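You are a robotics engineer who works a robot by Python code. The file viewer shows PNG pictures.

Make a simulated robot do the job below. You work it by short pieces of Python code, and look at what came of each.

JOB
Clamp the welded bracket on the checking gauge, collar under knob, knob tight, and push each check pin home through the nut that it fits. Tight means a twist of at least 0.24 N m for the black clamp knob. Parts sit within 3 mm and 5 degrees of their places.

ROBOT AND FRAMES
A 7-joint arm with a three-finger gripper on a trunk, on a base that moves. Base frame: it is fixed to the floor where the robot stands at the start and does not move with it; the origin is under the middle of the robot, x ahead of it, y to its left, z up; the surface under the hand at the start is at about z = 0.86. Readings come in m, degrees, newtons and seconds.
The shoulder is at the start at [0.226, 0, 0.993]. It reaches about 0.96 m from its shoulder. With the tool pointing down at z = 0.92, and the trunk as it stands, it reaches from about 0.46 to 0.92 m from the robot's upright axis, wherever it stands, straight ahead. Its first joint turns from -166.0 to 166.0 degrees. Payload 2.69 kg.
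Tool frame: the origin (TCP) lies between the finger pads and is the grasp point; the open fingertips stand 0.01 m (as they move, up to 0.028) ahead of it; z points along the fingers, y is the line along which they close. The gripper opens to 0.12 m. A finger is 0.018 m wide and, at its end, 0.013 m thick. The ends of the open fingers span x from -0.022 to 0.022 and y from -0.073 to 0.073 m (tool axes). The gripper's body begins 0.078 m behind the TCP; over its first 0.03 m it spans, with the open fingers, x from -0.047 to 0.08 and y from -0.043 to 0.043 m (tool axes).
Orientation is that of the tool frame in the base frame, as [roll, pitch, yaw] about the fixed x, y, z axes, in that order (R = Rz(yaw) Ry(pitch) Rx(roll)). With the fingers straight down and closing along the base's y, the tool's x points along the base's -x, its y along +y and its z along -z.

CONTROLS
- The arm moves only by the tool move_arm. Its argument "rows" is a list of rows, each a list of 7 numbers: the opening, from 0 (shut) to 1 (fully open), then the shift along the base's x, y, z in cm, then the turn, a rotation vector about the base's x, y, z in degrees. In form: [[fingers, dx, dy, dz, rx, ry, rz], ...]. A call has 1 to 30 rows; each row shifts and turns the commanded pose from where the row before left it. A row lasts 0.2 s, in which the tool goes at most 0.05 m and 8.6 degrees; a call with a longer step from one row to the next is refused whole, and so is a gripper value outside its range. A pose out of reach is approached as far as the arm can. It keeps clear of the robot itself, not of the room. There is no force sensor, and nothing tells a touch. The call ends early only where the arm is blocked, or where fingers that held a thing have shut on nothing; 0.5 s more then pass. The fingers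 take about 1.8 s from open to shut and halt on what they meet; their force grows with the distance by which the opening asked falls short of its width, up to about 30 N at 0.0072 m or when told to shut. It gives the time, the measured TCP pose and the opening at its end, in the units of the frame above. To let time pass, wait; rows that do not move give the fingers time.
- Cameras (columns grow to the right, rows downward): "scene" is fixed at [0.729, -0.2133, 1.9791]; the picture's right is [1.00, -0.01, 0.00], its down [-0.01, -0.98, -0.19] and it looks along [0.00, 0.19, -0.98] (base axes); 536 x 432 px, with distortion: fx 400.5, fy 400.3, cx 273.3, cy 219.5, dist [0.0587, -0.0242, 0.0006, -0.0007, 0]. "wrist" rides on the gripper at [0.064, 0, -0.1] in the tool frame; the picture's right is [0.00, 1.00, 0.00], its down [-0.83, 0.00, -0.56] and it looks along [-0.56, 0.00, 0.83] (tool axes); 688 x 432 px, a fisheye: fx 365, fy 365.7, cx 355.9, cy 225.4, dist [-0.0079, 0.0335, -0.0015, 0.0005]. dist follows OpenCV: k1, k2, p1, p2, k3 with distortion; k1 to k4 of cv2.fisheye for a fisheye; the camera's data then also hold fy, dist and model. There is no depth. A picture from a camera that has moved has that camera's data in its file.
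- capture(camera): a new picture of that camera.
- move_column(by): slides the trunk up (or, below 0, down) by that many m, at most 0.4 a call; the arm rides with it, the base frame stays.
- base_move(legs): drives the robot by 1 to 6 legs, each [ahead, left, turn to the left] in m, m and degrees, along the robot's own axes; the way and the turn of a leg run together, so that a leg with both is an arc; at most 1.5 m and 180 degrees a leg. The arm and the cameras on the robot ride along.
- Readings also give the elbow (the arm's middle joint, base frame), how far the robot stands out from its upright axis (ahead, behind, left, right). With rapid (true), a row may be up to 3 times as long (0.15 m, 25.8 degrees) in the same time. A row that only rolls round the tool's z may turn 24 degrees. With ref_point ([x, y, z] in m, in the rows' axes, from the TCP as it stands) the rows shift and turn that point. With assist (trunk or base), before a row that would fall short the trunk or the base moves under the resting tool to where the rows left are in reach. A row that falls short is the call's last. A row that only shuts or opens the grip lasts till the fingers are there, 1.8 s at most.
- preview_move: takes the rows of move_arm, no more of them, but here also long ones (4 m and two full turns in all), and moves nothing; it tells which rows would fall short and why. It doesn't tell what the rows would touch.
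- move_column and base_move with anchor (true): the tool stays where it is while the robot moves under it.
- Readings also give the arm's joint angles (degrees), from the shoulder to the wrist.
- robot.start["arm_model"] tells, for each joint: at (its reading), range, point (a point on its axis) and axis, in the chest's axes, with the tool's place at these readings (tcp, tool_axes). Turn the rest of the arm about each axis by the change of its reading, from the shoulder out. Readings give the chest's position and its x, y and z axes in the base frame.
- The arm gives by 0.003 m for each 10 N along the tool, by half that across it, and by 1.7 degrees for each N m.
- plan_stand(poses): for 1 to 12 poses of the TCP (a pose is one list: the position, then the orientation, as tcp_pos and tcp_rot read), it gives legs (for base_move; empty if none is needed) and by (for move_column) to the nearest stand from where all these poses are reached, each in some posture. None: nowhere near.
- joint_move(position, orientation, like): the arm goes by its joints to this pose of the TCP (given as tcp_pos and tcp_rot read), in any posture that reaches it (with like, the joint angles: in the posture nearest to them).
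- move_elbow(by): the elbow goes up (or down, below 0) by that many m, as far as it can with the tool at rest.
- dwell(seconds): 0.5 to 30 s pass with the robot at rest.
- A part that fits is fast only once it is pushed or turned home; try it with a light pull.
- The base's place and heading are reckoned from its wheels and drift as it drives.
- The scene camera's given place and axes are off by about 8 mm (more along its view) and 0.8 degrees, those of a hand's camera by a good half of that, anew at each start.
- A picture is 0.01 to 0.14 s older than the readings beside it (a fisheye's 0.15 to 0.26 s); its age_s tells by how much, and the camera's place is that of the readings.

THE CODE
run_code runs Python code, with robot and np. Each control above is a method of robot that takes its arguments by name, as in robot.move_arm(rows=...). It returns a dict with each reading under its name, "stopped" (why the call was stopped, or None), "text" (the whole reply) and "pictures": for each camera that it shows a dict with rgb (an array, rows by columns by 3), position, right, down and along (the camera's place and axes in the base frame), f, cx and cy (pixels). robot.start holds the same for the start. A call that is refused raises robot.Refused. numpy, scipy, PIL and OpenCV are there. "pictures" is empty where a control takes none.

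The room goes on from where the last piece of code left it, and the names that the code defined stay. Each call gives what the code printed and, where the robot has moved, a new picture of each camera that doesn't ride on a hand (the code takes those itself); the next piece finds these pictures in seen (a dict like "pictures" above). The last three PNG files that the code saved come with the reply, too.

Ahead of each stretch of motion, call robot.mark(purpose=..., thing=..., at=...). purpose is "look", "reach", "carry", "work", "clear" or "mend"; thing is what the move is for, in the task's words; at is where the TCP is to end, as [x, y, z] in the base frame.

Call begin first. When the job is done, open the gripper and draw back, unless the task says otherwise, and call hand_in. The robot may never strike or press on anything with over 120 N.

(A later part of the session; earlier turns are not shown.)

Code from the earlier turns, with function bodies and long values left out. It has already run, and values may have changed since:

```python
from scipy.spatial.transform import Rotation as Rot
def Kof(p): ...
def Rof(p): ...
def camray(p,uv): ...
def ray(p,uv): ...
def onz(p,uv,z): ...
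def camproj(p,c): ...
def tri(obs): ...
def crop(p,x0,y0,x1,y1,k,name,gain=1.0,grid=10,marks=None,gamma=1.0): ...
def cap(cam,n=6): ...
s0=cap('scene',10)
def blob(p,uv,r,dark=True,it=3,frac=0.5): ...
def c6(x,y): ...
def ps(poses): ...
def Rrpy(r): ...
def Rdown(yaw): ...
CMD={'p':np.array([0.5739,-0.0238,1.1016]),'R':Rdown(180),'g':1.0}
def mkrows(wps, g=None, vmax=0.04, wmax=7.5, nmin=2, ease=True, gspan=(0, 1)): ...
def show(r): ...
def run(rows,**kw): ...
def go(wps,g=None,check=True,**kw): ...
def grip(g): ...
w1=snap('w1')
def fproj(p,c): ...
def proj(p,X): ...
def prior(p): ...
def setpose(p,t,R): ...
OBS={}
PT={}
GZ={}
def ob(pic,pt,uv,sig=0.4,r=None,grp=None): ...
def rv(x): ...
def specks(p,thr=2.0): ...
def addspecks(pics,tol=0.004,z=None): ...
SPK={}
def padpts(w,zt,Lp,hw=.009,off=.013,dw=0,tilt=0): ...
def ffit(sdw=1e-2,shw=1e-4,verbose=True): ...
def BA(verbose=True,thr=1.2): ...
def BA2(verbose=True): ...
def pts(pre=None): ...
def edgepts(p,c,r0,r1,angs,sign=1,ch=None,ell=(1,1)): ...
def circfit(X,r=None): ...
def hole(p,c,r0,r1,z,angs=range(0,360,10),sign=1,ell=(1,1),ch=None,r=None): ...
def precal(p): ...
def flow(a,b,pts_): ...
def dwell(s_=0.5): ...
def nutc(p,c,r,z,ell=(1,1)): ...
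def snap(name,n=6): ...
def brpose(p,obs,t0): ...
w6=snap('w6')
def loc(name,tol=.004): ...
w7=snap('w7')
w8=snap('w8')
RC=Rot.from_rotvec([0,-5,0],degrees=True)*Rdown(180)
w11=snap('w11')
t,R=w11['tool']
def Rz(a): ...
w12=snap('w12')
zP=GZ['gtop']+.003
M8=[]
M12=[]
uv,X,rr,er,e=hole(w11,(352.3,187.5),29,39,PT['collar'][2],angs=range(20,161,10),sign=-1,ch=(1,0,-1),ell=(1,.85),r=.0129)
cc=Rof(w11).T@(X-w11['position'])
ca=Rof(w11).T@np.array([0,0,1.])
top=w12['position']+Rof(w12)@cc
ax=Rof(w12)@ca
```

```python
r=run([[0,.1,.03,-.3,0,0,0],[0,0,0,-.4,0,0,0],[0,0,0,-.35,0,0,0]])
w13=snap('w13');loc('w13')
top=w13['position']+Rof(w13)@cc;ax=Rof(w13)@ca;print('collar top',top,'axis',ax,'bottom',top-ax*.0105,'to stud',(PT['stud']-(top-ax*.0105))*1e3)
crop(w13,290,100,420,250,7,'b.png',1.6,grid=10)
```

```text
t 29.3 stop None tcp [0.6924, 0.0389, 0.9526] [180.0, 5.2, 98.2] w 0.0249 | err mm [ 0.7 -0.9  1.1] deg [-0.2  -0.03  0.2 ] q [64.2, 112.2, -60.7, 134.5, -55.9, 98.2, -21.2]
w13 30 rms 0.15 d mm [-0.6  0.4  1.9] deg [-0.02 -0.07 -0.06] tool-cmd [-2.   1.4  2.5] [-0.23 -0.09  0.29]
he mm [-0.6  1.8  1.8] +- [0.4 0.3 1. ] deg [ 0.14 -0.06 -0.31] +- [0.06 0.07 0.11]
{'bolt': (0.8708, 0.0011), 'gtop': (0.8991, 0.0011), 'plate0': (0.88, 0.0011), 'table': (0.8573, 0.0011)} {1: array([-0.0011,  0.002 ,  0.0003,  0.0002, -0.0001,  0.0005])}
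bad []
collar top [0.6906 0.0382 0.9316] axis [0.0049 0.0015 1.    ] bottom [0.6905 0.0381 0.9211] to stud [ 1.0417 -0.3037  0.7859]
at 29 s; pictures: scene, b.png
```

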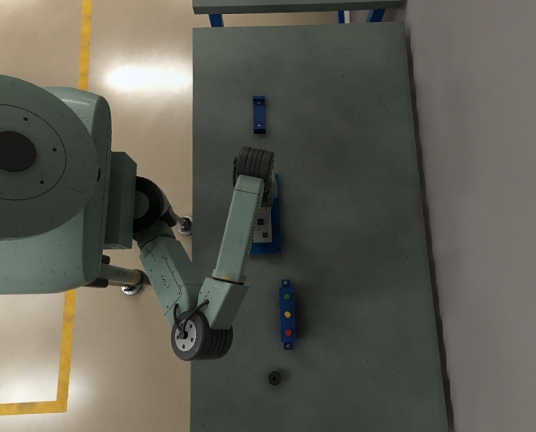

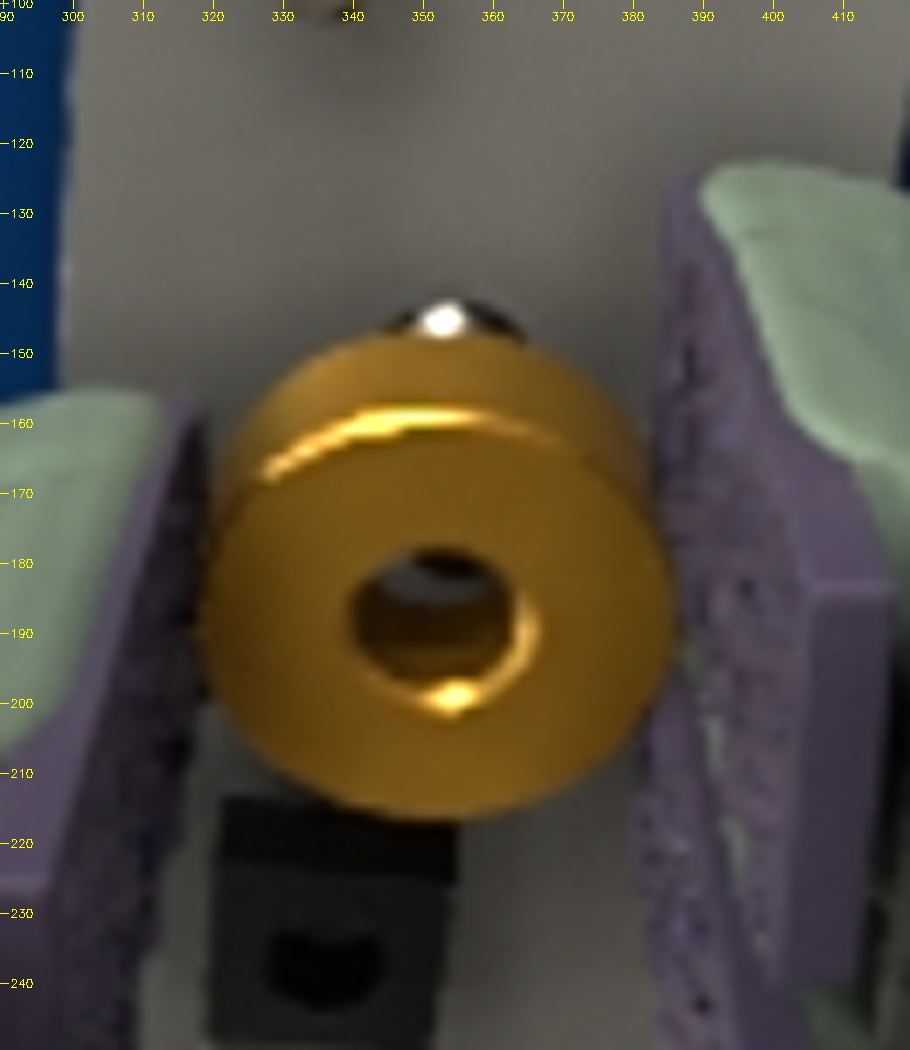

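```python
def drop(name):
    for k in [k for k in OBS if k[0]==name]: del OBS[k]
    for n in [n for n in SPK if SPK[n][0]==name]:
        others=[k for k in OBS if k[1]==n]
        if others: SPK[n]=(others[0][0],OBS[others[0]][0])
        else: SPK[n]=('s0',np.array([0.,0.])); PT.pop(n,None)
drop('w13');dwell(.5)
w13=snap('w13');loc('w13')
top=w13['position']+Rof(w13)@cc;ax=Rof(w13)@ca;print('collar top',top,'axis',ax,'bottom',top-ax*.0105,'to stud',(PT['stud']-(top-ax*.0105))*1e3)
crop(w13,290,100,420,250,7,'b.png',1.6,grid=10)
```

```text
t 29.8 stop None tcp [0.6924, 0.0389, 0.9526] [179.9, 5.2, 98.2] w 0.0249 | err mm [ 0.7 -0.9  1.1] deg [-0.18 -0.13  0.21] q [64.2, 112.2, -60.7, 134.5, -55.9, 98.2, -21.2]
w13 31 rms 0.18 d mm [-0.4  0.2  0.2] deg [-0.01 -0.03 -0.11] tool-cmd [-1.6  1.1  0.5] [-0.21 -0.13  0.28]
he mm [-0.5  1.8  1.8] +- [0.4 0.3 1. ] deg [ 0.14 -0.05 -0.31] +- [0.06 0.07 0.11]
{'bolt': (0.8708, 0.0011), 'gtop': (0.8991, 0.0011), 'plate0': (0.88, 0.0011), 'table': (0.8573, 0.0011)} {1: array([-0.0009,  0.0019,  0.    ,  0.    , -0.0004,  0.001 ])}
bad []
collar top [0.6909 0.0379 0.9297] axis [0.0043 0.0011 1.    ] bottom [0.6909 0.0379 0.9192] to stud [ 0.6737 -0.0266  2.7959]
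at 30 s; pictures: scene, b.png
```

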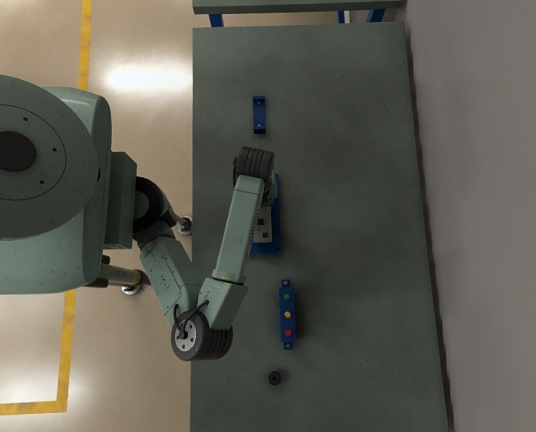

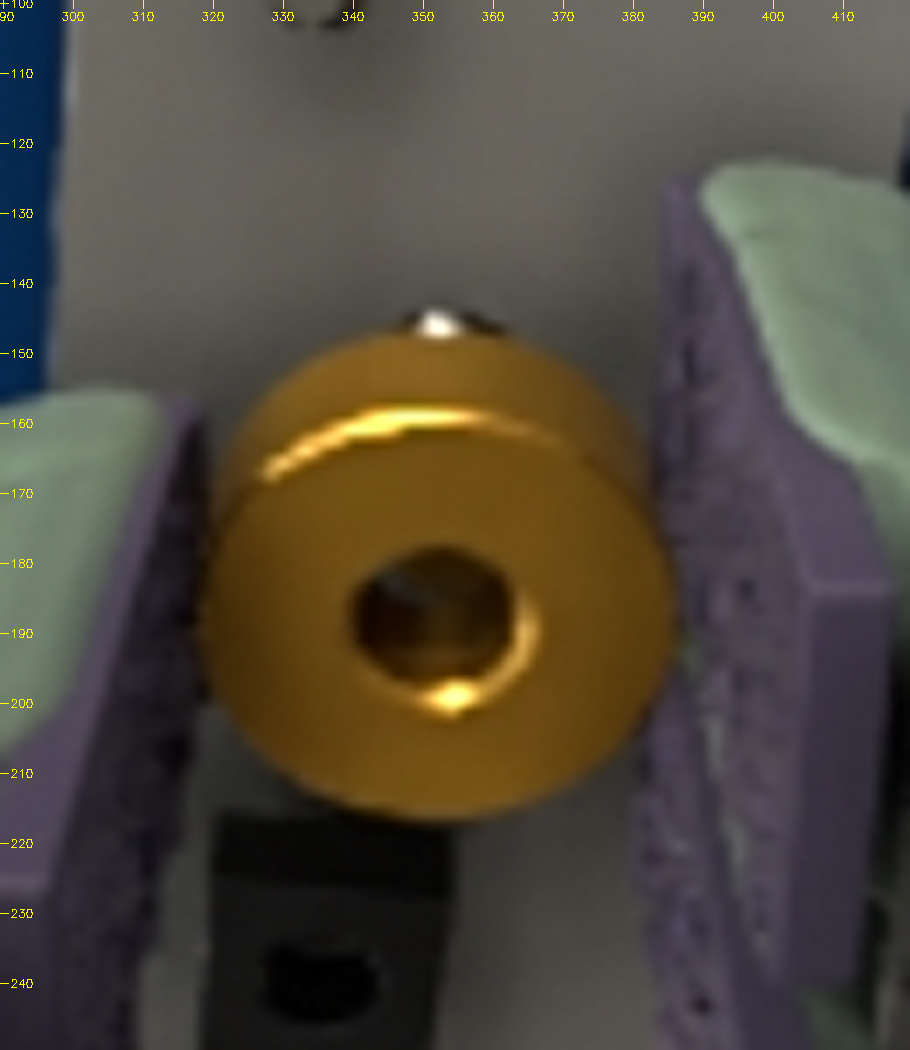

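```python
r=run([[0,.05,0,-.5,0,0,0],[0,0,0,-.5,0,0,0],[0,0,0,-.45,0,0,0],[0,0,0,-.25,0,0,0]])
q=cap('wrist',3);crop(q,290,100,420,250,5,'a.png',1.6,grid=10)
if abs(r['tcp_pos'][2]-CMD['p'][2])<.003:
    robot.mark(purpose='clear',thing='collar',at=[0.692,0.04,0.975])
    grip(.36)
    w14=snap('w14');loc('w14')
    crop(w14,250,80,450,320,4,'b.png',1.6,grid=10)
    uv,X,rr,er,e=hole(w14,(352.3,188),29,39,GZ['gtop']+.0125,angs=range(0,181,10),sign=-1,ch=(1,0,-1),ell=(1,.85));print(X,rr*2e3)
pts('knob');pts('green')
for n,a,b in(('green',(240+375/8-.5,265+254/8-.5),(215.5,380)),('yellow',(240+381/8-.5,265+396/8-.5),(198,390)),('red',(240+387/8-.5,265+542/8-.5),(183.5,398.5))):
    print(n,tri([(s0,a),(w1,b)]))
crop(w1,165,315,260,410,10,'c.png',1.6)
```

```text
t 31.1 stop None tcp [0.692, 0.0398, 0.9351] [180.0, 5.2, 98.2] w 0.0249 | err mm [-0.2  0.   0.6] deg [-0.2  -0.03  0.2 ] q [64.1, 111.3, -62.9, 136.0, -57.9, 96.7, -20.7]
t 31.8 stop None tcp [0.6921, 0.0399, 0.9352] [180.0, 5.2, 98.2] w 0.0433 | err mm [-0.1  0.1  0.7] deg [-0.2  -0.03  0.2 ] q [64.1, 111.3, -62.9, 136.0, -57.9, 96.7, -20.7]
w14 33 rms 0.21 d mm [-0.3  0.1  0.2] deg [ 0.04 -0.06 -0.09] tool-cmd [-1.9  1.4  1. ] [-0.16 -0.1   0.33]
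he mm [-0.6  1.8  1.8] +- [0.4 0.3 1. ] deg [ 0.14 -0.05 -0.31] +- [0.06 0.06 0.11]
{'bolt': (0.8708, 0.0011), 'gtop': (0.8991, 0.0011), 'plate0': (0.88, 0.0011), 'table': (0.8573, 0.0011)} {1: array([-0.001 ,  0.0019,  0.0001,  0.0001, -0.0004,  0.0011])}
bad []
[0.6911 0.0379 0.9116] 25.912150915089207
knob [ 0.7231 -0.411   0.8757]
green [ 0.7572 -0.2053  0.9224]
green (array([ 0.7572, -0.2055,  0.9205]), [array([ 0.2, -0.1]), array([-0.4, -0.1])])
yellow (array([ 0.7581, -0.2502,  0.9216]), [array([ 0., -0.]), array([-0.1, -0. ])])
red (array([ 0.7595, -0.2949,  0.922 ]), [array([ 0.1, -0. ]), array([-0.1, -0.1])])
at 32 s; pictures: scene, a.png, b.png, c.png
```

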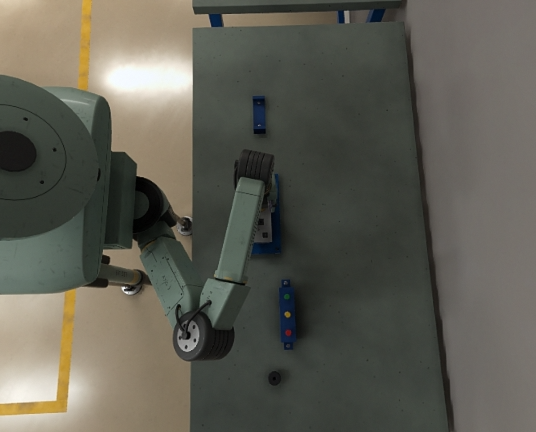

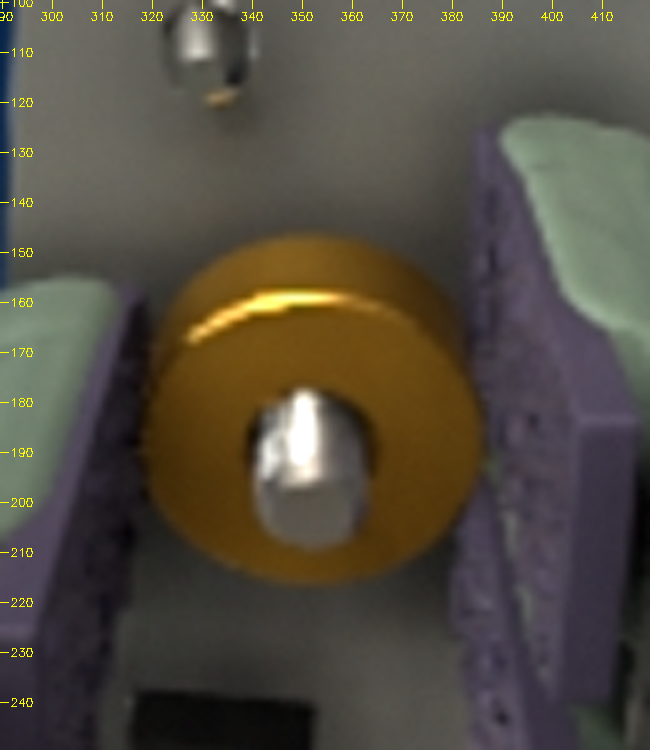

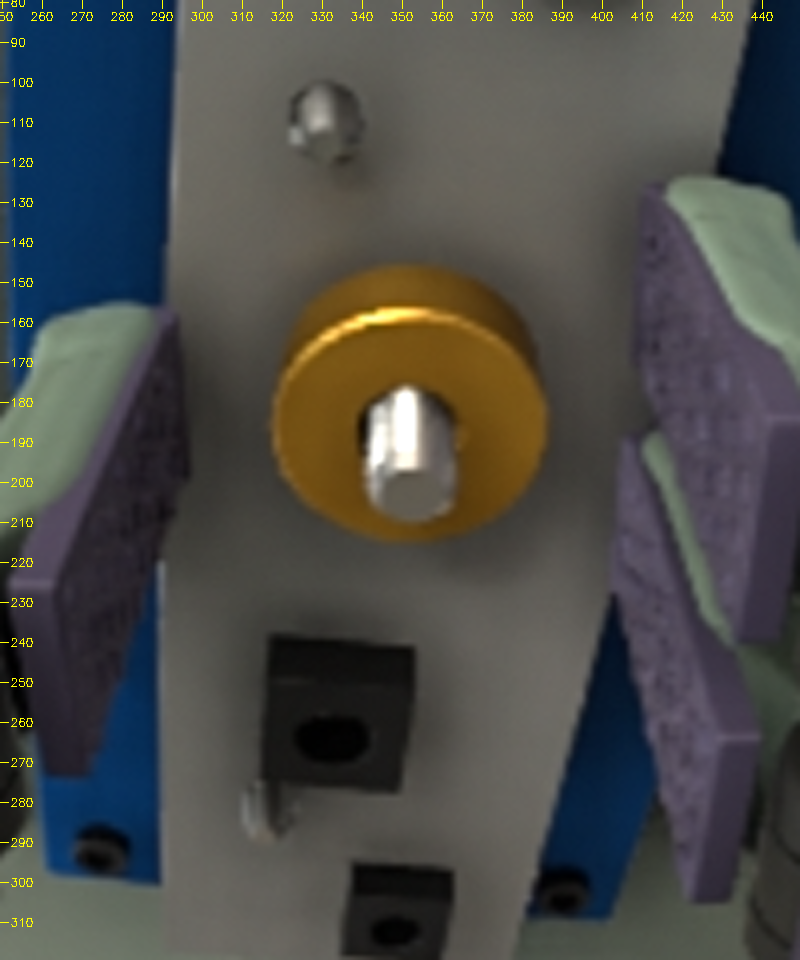

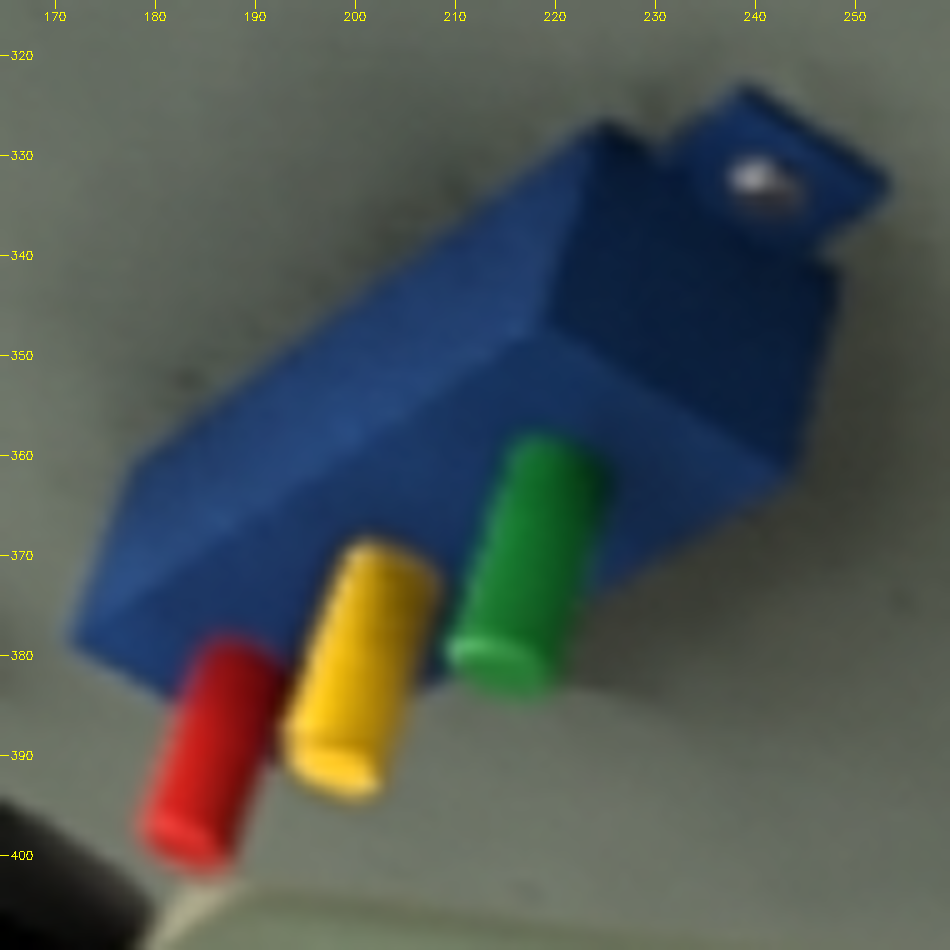

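```python
robot.mark(purpose='reach',thing='black clamp knob',at=[0.724,-0.413,0.889])
r=go([([0.692,0.040,0.957],None),([0.695,0.0,0.975],Rdown(108)),([0.718,-0.33,0.968],Rdown(170)),([0.724,-0.405,0.935],Rdown(180)),([0.724,-0.413,0.912],None)],g=.43,gspan=(.2,.8),vmax=.04)
dwell(.5)
w15=snap('w15');loc('w15')
crop(w15,0,0,688,432,2,'a.png',1.5,grid=20,marks=proj(w15,[PT[b] for b in PT]))
crop(w15,285,105,420,235,8,'b.png',2.5)
```

```text
NOT MOVED would fall short: row 13, 14 (row 13: joint 6, 7 at its end (1 is at the shoulder); short by 0.035 m and 4.0 degrees; another posture of the arm reaches the last pose; with assist the robot looks for a place from which the rows are in reach)
t 32.3 stop None tcp [0.6921, 0.0399, 0.9351] [180.0, 5.2, 98.2] w 0.0433 | err mm [-0.1  0.1  0.6] deg [-0.2  -0.03  0.2 ] q [64.1, 111.3, -62.9, 136.0, -57.9, 96.7, -20.7]
w15 33 rms 0.21 d mm [-0.2  0.   0.2] deg [ 0.04 -0.06 -0.12] tool-cmd [-1.9  1.4  0.9] [-0.16 -0.1   0.31]
he mm [-0.6  1.8  1.8] +- [0.4 0.3 1. ] deg [ 0.13 -0.05 -0.3 ] +- [0.05 0.06 0.11]
{'bolt': (0.8708, 0.0011), 'gtop': (0.8991, 0.0011), 'plate0': (0.88, 0.0011), 'table': (0.8573, 0.0011)} {1: array([-0.0011,  0.0019,  0.0001,  0.0001, -0.0004,  0.001 ])}
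bad []
at 32 s; pictures: scene, a.png, b.png
```

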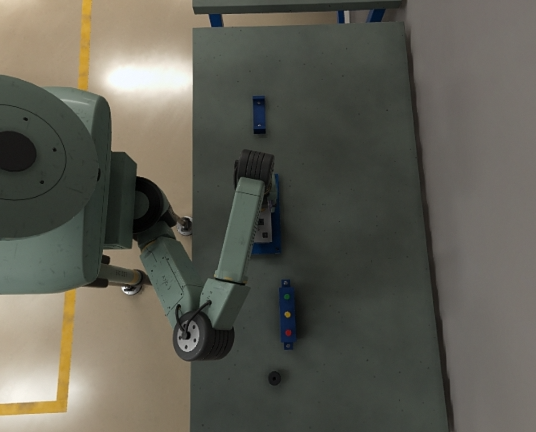

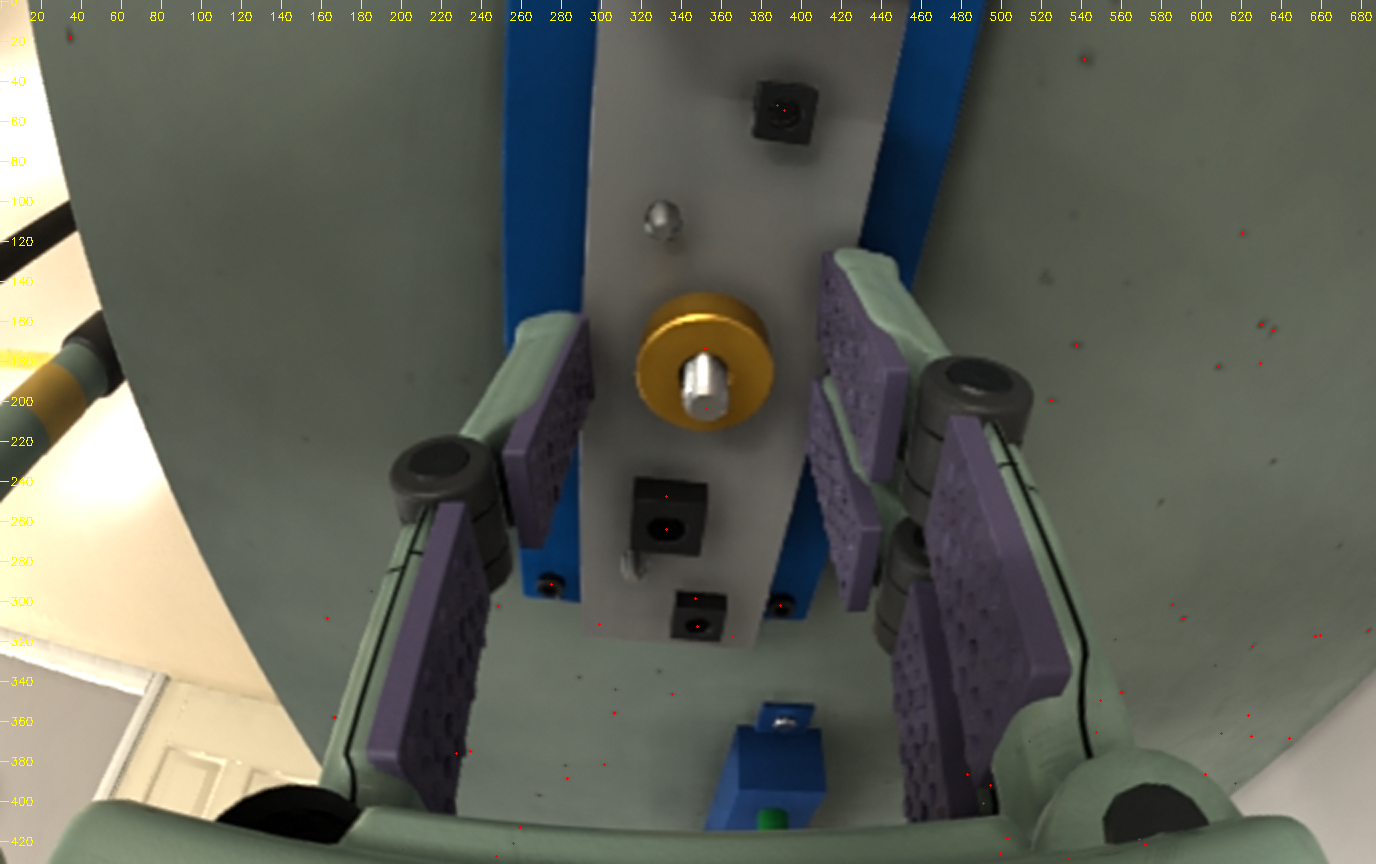

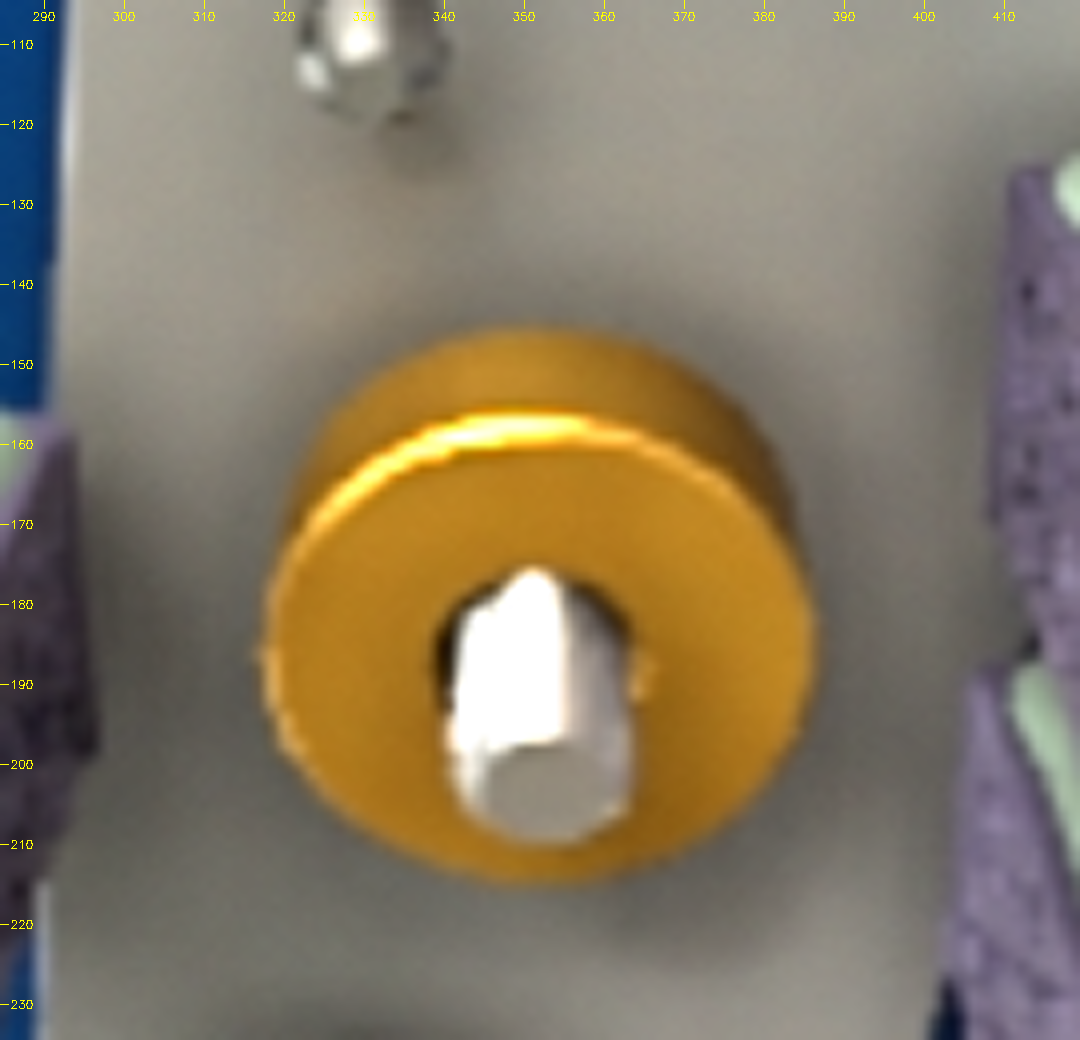

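```python
drop('w15')
def go(wps,g=None,check=True,**kw):
    rows=mkrows(wps,g,**kw)
    if check:
        t=robot.preview_move(rows=rows)['text']
        if 'every row' not in t: raise RuntimeError('NOT MOVED '+t)
    return run(rows)
r=go([([0.692,0.040,0.957],None),([0.695,0.0,0.972],Rdown(104)),([0.718,-0.33,0.965],Rdown(145)),([0.724,-0.405,0.935],Rdown(150)),([0.724,-0.413,0.912],None)],g=.43,gspan=(.2,.8),vmax=.04)
dwell(.5)
w15=snap('w15');loc('w15')
crop(w15,0,0,688,432,2,'a.png',1.5,grid=20,marks=proj(w15,[PT[b] for b in PT]))
crop(w15,285,105,420,235,8,'b.png',2.5)
```

```text
t 35.6 stop None tcp [0.7249, -0.414, 0.9122] [179.9, 0.0, 149.9] w 0.0519 | err mm [ 0.9 -1.   0.2] deg [ 0.09 -0.05 -0.1 ] q [101.6, 102.3, -78.7, 94.4, -76.6, 100.0, -154.8]
t 36.1 stop None tcp [0.7252, -0.4138, 0.9126] [180.0, 0.1, 149.9] w 0.0519 | err mm [ 1.2 -0.8  0.6] deg [-0.05 -0.09 -0.1 ] q [101.6, 102.4, -78.6, 94.6, -76.6, 100.0, -154.7]
w15 6 rms 0.16 d mm [-0.4 -0.   0.1] deg [-0.02 -0.01 -0.12] tool-cmd [-1.5  0.2 -0.3] [-0.08 -0.11 -0.03]
he mm [-0.7  1.8  1.9] +- [0.4 0.3 1. ] deg [ 0.13 -0.05 -0.31] +- [0.05 0.06 0.11]
{'bolt': (0.8707, 0.0011), 'gtop': (0.899, 0.0011), 'plate0': (0.8799, 0.0011), 'table': (0.8572, 0.001)} {1: array([-0.0011,  0.0021,  0.0001,  0.    , -0.0003, -0.0002])}
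bad []
at 36 s; pictures: scene, a.png, b.png
```

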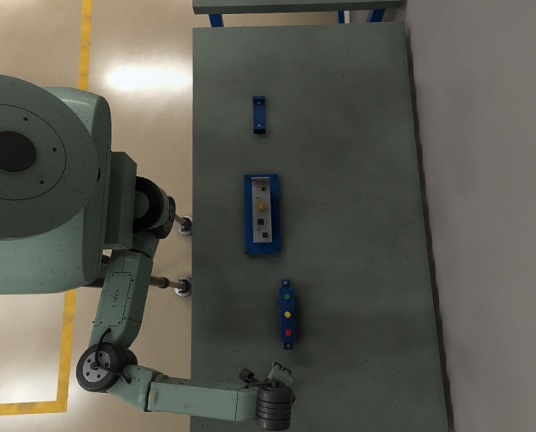

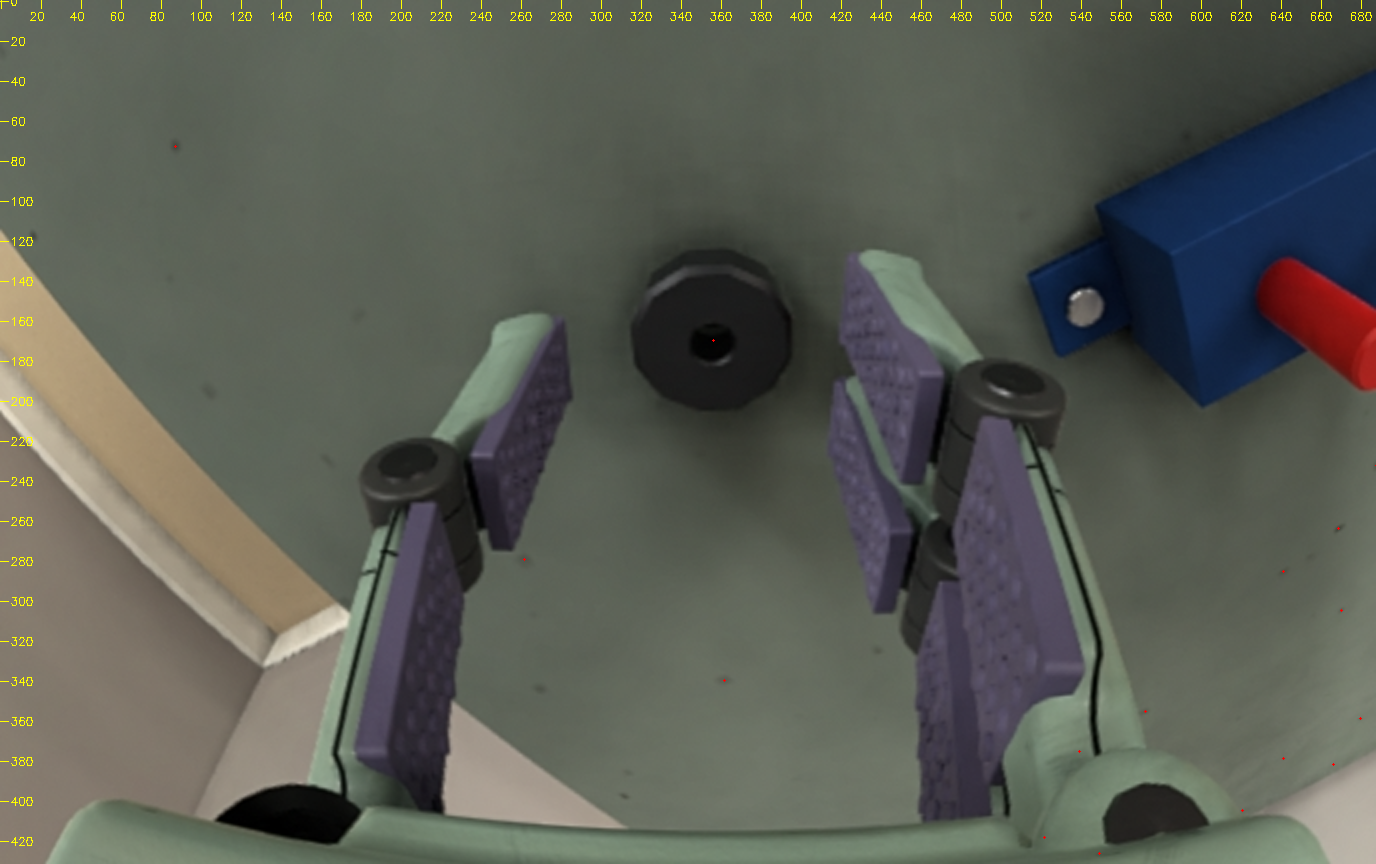

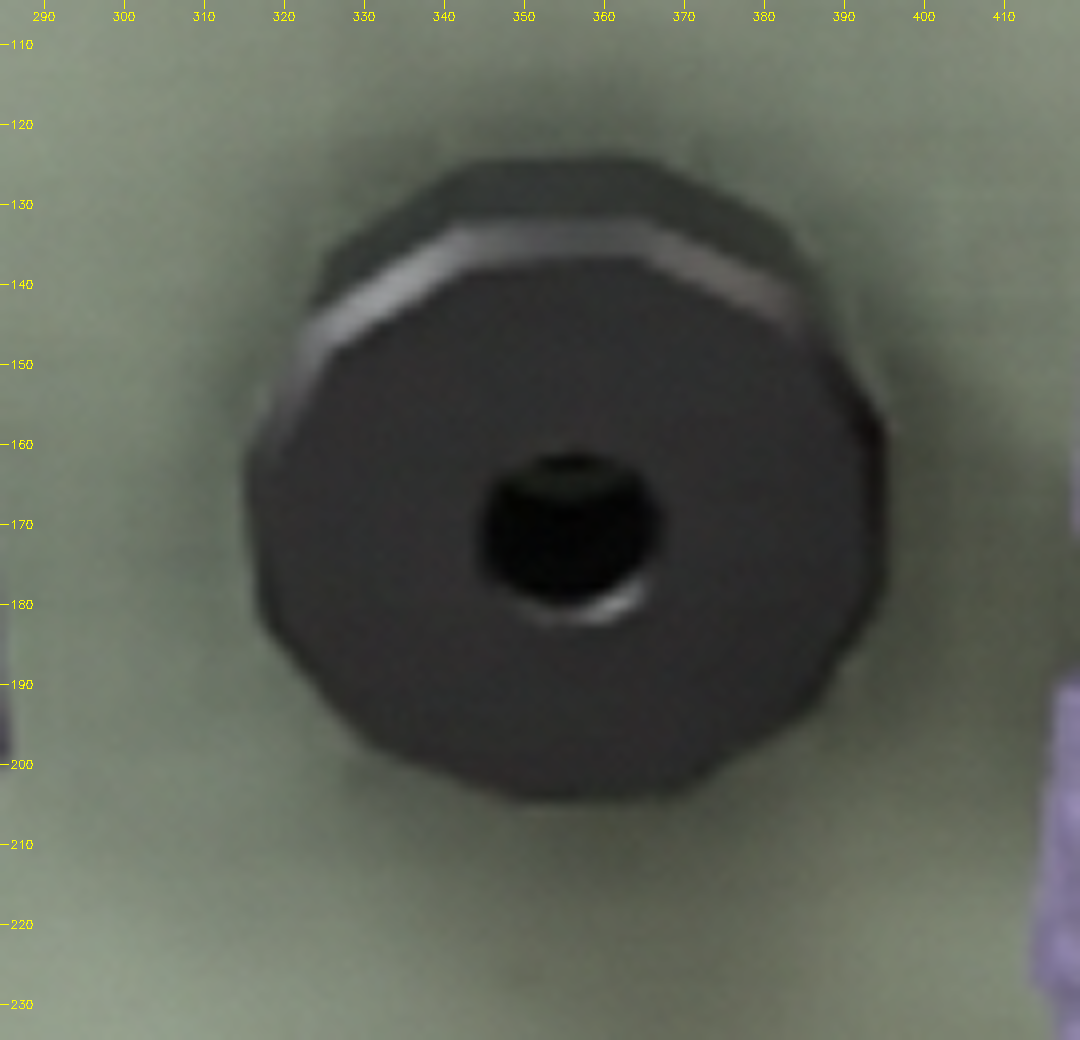

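```python
ob('w15','knob',(355.7,171.6),.4);BA2(['w15']);pts('knob')
zk=PT['knob'][2]
V=onz(w15,[(341,132.7),(365.5,131.8),(323,145),(315.2,163),(317.3,182),(395.3,158.5),(395.3,178.5)],zk-.0012)
print(V,circfit(V));d=V[1]-V[0];print('flat dir',np.degrees(np.arctan2(d[1],d[0])))
cV=circfit(V)[0];print(np.degrees(np.arctan2(*(V[:,:2]-cV).T[::-1]))%30)
for z in(.858,.86,.862,.864,.866): print(z,np.linalg.norm(onz(w15,[(343,124.8),(365.5,124),(383,133),(325.5,137)],z)[:,:2]-cV,axis=1))
t,R=w15['tool'];print('tool',t,Rot.from_matrix(R).as_euler('xyz',degrees=True),'tip',t+R@[0,0,.028])
# rack
print('rack top corner',tri([(w15,(584.5,126)),(w1,(171.3,378.7)),(s0,(240+329/8-.5,265+617/8-.5))]))
crop(w15,560,90,688,220,8,'a.png',1.6)
```

```text
w15 7 rms 0.14 d mm [-0.5 -0.   0. ] deg [-0.02 -0.02 -0.12] tool-cmd [-1.6  0.2 -0.3] [-0.09 -0.12 -0.05]
he mm [-0.7  1.9  1.9] +- [0.4 0.3 1. ] deg [ 0.13 -0.05 -0.31] +- [0.05 0.06 0.11]
{'bolt': (0.8707, 0.0011), 'gtop': (0.899, 0.0011), 'plate0': (0.8799, 0.0011), 'table': (0.8572, 0.001)} {1: array([-0.0011,  0.0021,  0.0001,  0.    , -0.0003, -0.0004])}
bad []
knob [ 0.7236 -0.4114  0.8756]
[[ 0.7066 -0.4083  0.8744]
 [ 0.711  -0.3998  0.8744]
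 [ 0.7075 -0.4171  0.8744]
 [ 0.7126 -0.424   0.8744]
 [ 0.7203 -0.4279  0.8744]
 [ 0.7269 -0.3949  0.8744]
 [ 0.7349 -0.399   0.8744]] (array([ 0.7234, -0.4113]), np.float64(0.016870384293604938), np.float64(4.8972070839693044e-05))
flat dir 62.494329705007935
[19.729  17.0285 20.0057 19.5608 19.5874 18.0146 16.8808]
0.858 [0.0149 0.0149 0.0157 0.0156]
0.86 [0.0155 0.0155 0.016  0.0159]
0.862 [0.0161 0.0161 0.0164 0.0162]
0.864 [0.0167 0.0167 0.0168 0.0165]
0.866 [0.0173 0.0173 0.0172 0.0168]
tool [ 0.7224 -0.4128  0.9117] [-179.9849    0.1517  149.9543] tip [ 0.7224 -0.4128  0.8837]
rack top corner (array([ 0.7413, -0.3207,  0.8908]), [array([0.4, 0.1]), array([ 0.1, -0.1]), array([-0. ,  0.1])])
at 36 s; pictures: a.png
```

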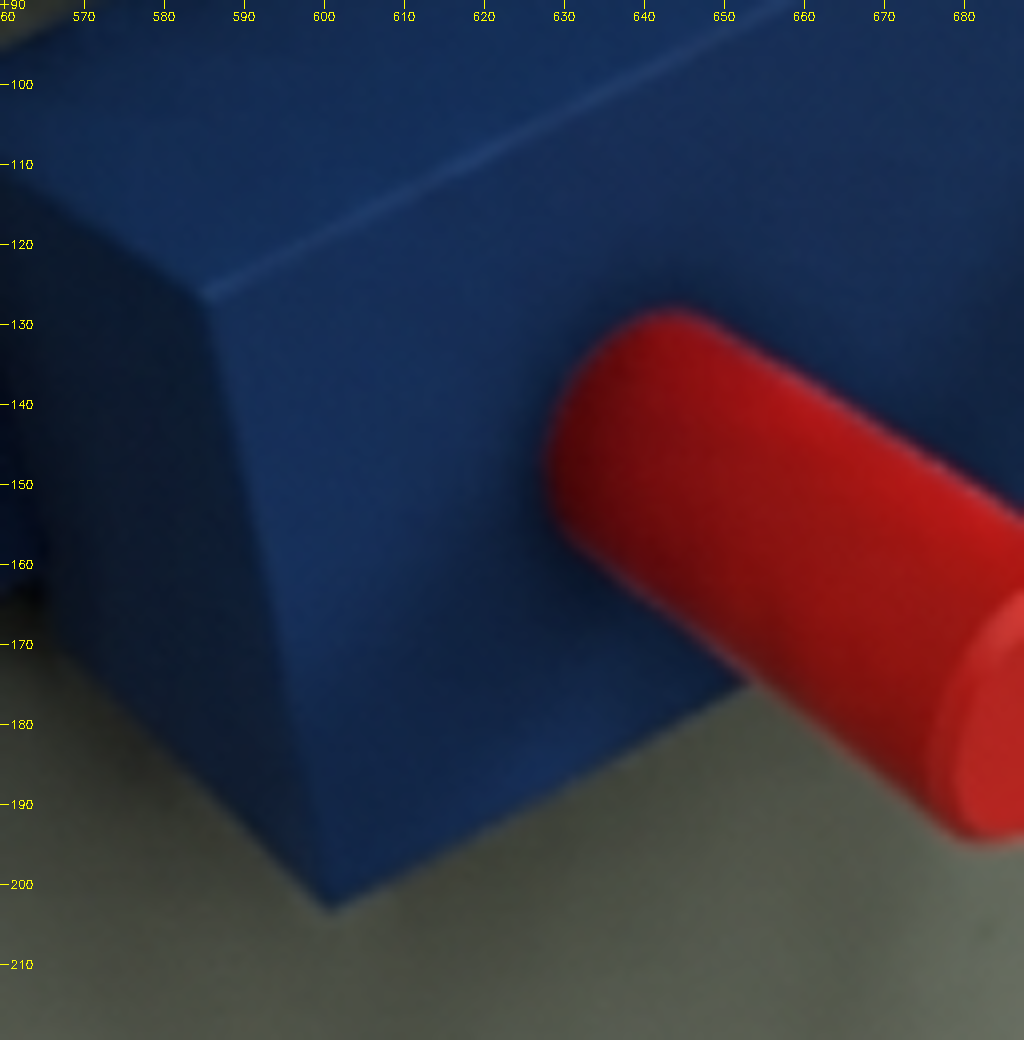

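```python
r=run([[.41,.11,.14,-.7,0,0,3.5],[.38,0,0,-1.0,0,0,0],[.35,0,0,-.6,0,0,0],[.32,0,0,0,0,0,0],[0,0,0,0,0,0,0]])
w16=snap('w16');loc('w16')
t,R=w16['tool'];print('tool',t,Rot.from_matrix(R).as_euler('xyz',degrees=True),'tip',t+R@[0,0,.028])
crop(w16,270,105,440,265,7,'b.png',2.5,marks=proj(w16,PT['knob']))
for yaw in (225,235,240):
    rows=mkrows([([0.725,-0.41,0.91],None),([0.715,-0.36,0.965],Rdown(160)),([0.695,0.0,0.968],Rdown(yaw-10)),([0.6932,0.0365,0.961],Rdown(yaw))])
    print(yaw,len(rows),robot.preview_move(rows=rows+[[0,0,0,-1,0,0,0],[0,0,0,0,0,0,-160],[0,0,0,0,0,0,-165]])['text'])
```

```text
t 37.9 stop None tcp [0.7243, -0.4108, 0.8899] [-180.0, 0.0, 153.7] w 0.0328 | err mm [-0.8  0.8  0.9] deg [-0.   0.   0.2] q [101.7, 100.4, -80.1, 96.3, -78.5, 98.4, -157.4]
w16 11 rms 0.16 d mm [ 0.7 -0.4 -1. ] deg [-0.05  0.04 -0.17] tool-cmd [-0.6  2.  -0.6] [-0.1  -0.06  0.19]
he mm [-0.6  1.8  1.8] +- [0.4 0.3 1. ] deg [ 0.14 -0.05 -0.31] +- [0.05 0.06 0.11]
{'bolt': (0.8709, 0.0011), 'gtop': (0.8992, 0.0011), 'plate0': (0.8801, 0.0011), 'table': (0.8574, 0.001)} {1: array([-0.0011,  0.002 ,  0.    ,  0.0004, -0.0004,  0.0007])}
bad []
tool [ 0.7245 -0.4096  0.8884] [-179.9378    0.0949  153.6948] tip [ 0.7245 -0.4096  0.8604]
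225 14 every row is in reach
235 14 every row is in reach
240 15 every row is in reach
at 38 s; pictures: scene, b.png
```

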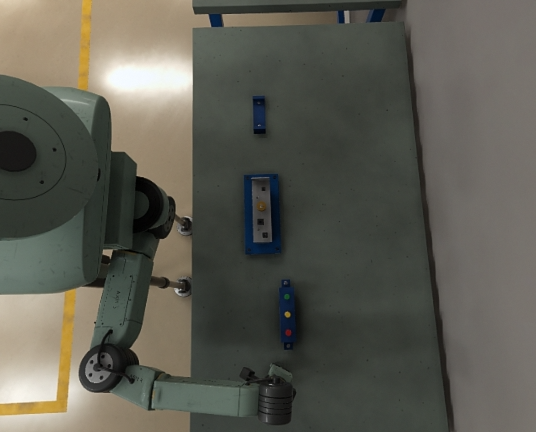

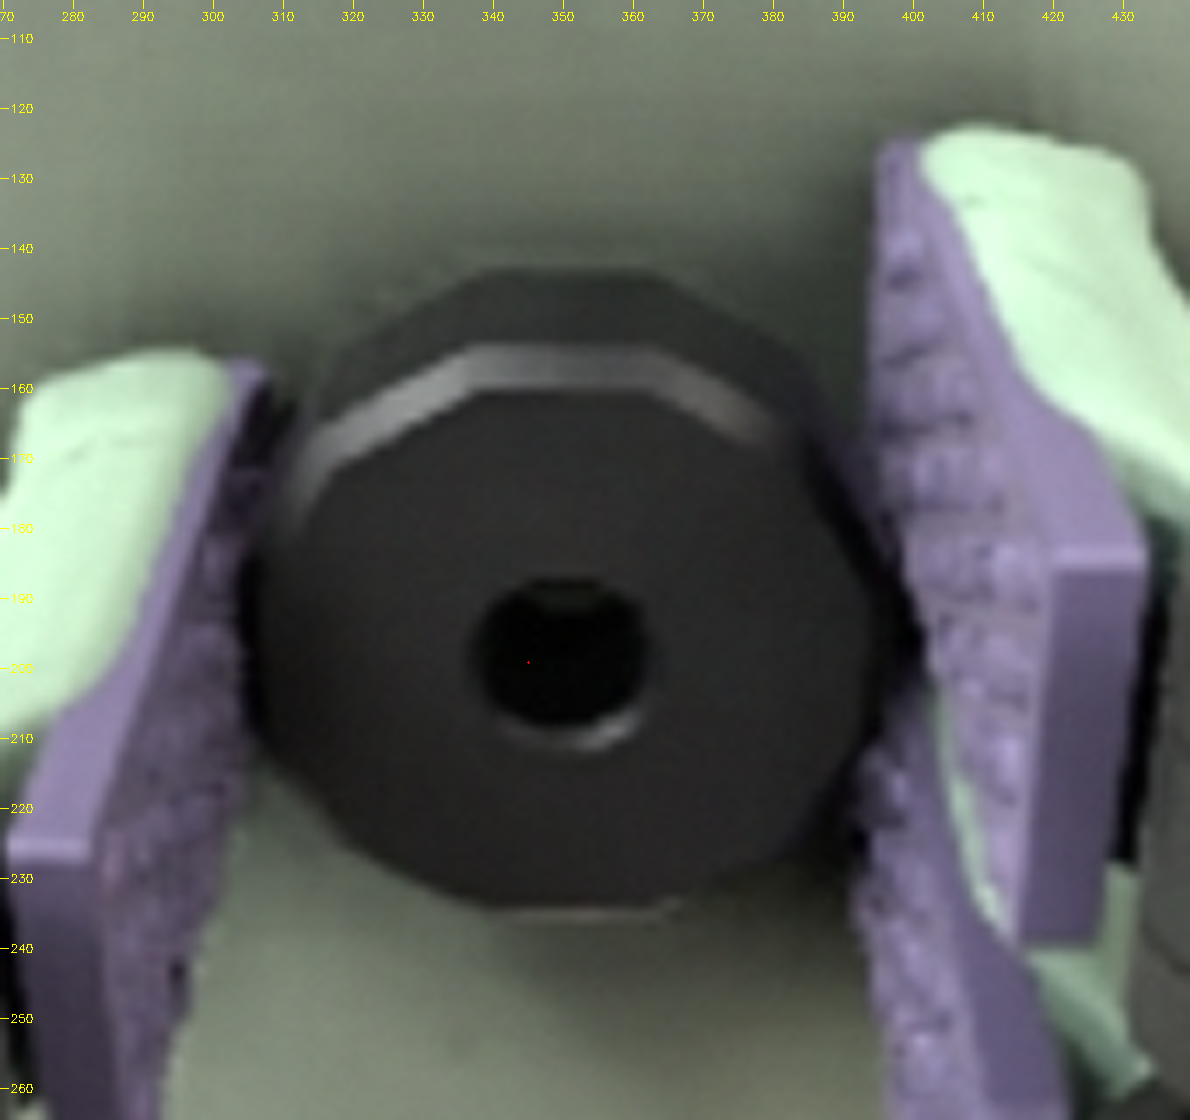

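```python
zk=PT['knob'][2];KH=zk-GZ['table']
Xk=onz(w16,(350,199.2),zk);kc=Rof(w16).T@(Xk-w16['position']);ka=Rof(w16).T@np.array([0,0,1.]);print('knob top in tool',R.T@(Xk-t),KH)
robot.mark(purpose='carry',thing='black clamp knob',at=[0.693,0.036,0.95])
r=go([([0.725,-0.41,0.91],None),([0.712,-0.36,0.965],Rdown(160)),([0.695,0.0,0.968],Rdown(228)),([0.6932,0.0365,0.959],Rdown(238))])
dwell(.5)
w17=snap('w17');loc('w17')
def knobpos(p):
    top=p['position']+Rof(p)@kc;ax=Rof(p)@ka;b=top-ax*KH;print('knob top',top,'axis',ax,'bottom',b,'to stud',(PT['stud']-b)*1e3);return b
knobpos(w17)
crop(w17,0,0,688,432,2,'a.png',1.5,grid=20,marks=proj(w17,[PT[b] for b in PT]))
crop(w17,270,105,440,265,5,'b.png',2.5,marks=[(350,199.2)])
```

```text
knob top in tool [ 0.0001 -0.0002  0.0127] 0.01838591893815844
t 41.2 stop None tcp [0.6927, 0.0359, 0.9591] [-180.0, 0.1, -122.0] w 0.0328 | err mm [-0.5 -0.6  0.1] deg [ 0.08 -0.05  0.  ] q [66.6, 108.2, -58.6, 133.8, -55.1, 98.0, -163.2]
t 41.7 stop None tcp [0.6924, 0.0359, 0.959] [-179.9, 0.3, -122.0] w 0.0328 | err mm [-0.8 -0.6  0. ] deg [ 0.2  -0.24 -0.  ] q [66.6, 108.1, -58.6, 133.9, -55.1, 98.0, -163.1]
w17 28 rms 0.24 d mm [-0.2  0.3  0.3] deg [-0.06  0.08  0.04] tool-cmd [-2.6  1.4 -1.1] [ 0.16 -0.09  0.19]
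he mm [-0.8  1.9  1.8] +- [0.3 0.3 1. ] deg [ 0.14 -0.05 -0.31] +- [0.05 0.06 0.1 ]
{'bolt': (0.8709, 0.0011), 'gtop': (0.8992, 0.0011), 'plate0': (0.88, 0.0011), 'table': (0.8574, 0.001)} {1: array([-0.0012,  0.0021,  0.0001,  0.0003, -0.0003,  0.0006])}
bad []
knob top [0.6908 0.038  0.9452] axis [ 0.0003 -0.002   1.    ] bottom [0.6907 0.038  0.9268] to stud [ 0.8779 -0.2952 -4.8158]
at 42 s; pictures: scene, a.png, b.png
```

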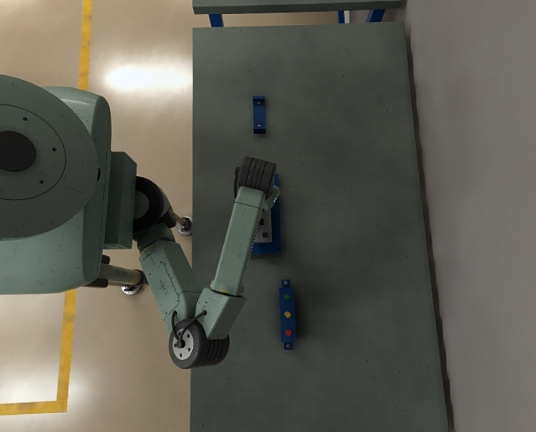

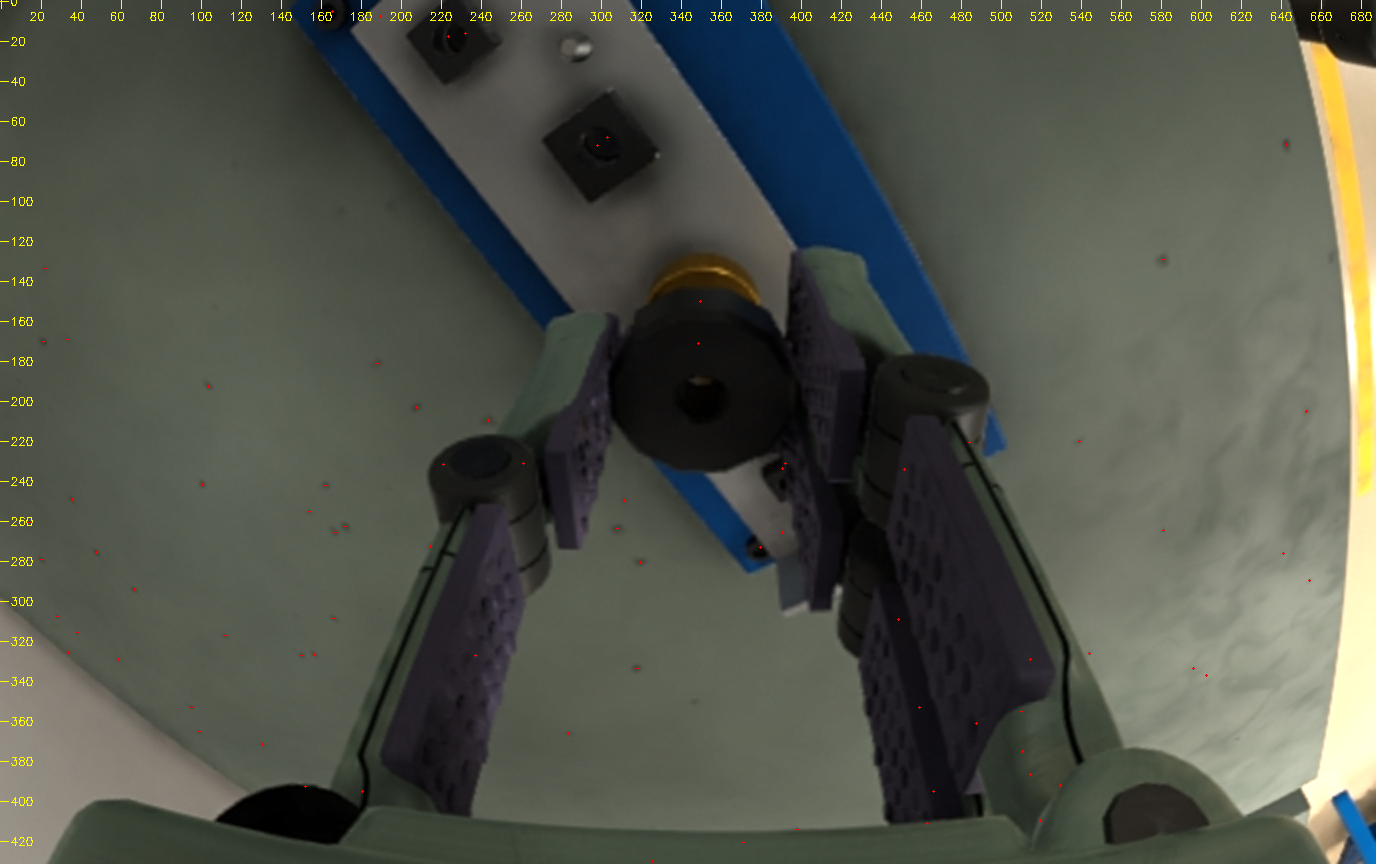

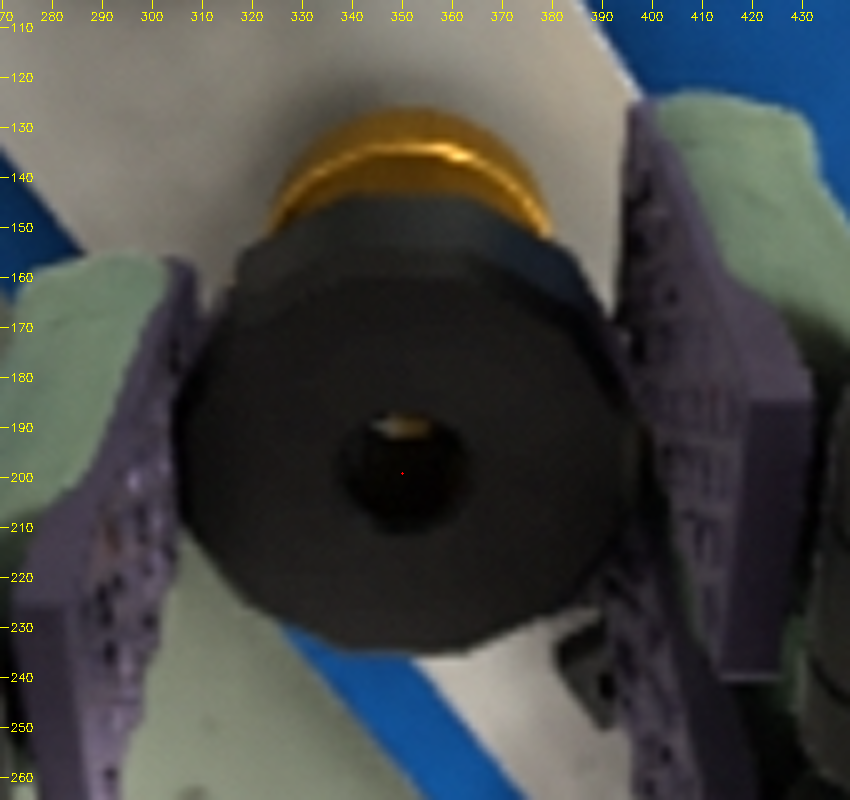

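```python
crop(w17,190,0,340,110,9,'a.png',4,marks=proj(w17,[PT[b] for b in ('NL','NM','gL','gM')]),gamma=.9)
uv,X,rr,er,e=hole(w17,(351,152),22,31,GZ['gtop']+.0028,angs=range(205,336,8),sign=-1,ch=(1,0,-1),ell=(1,.95),r=.0129);print('collar base',X,er)
```

```text
collar base [0.6912 0.0385 0.902 ] 0.00011309360850534841
at 42 s; pictures: a.png
```

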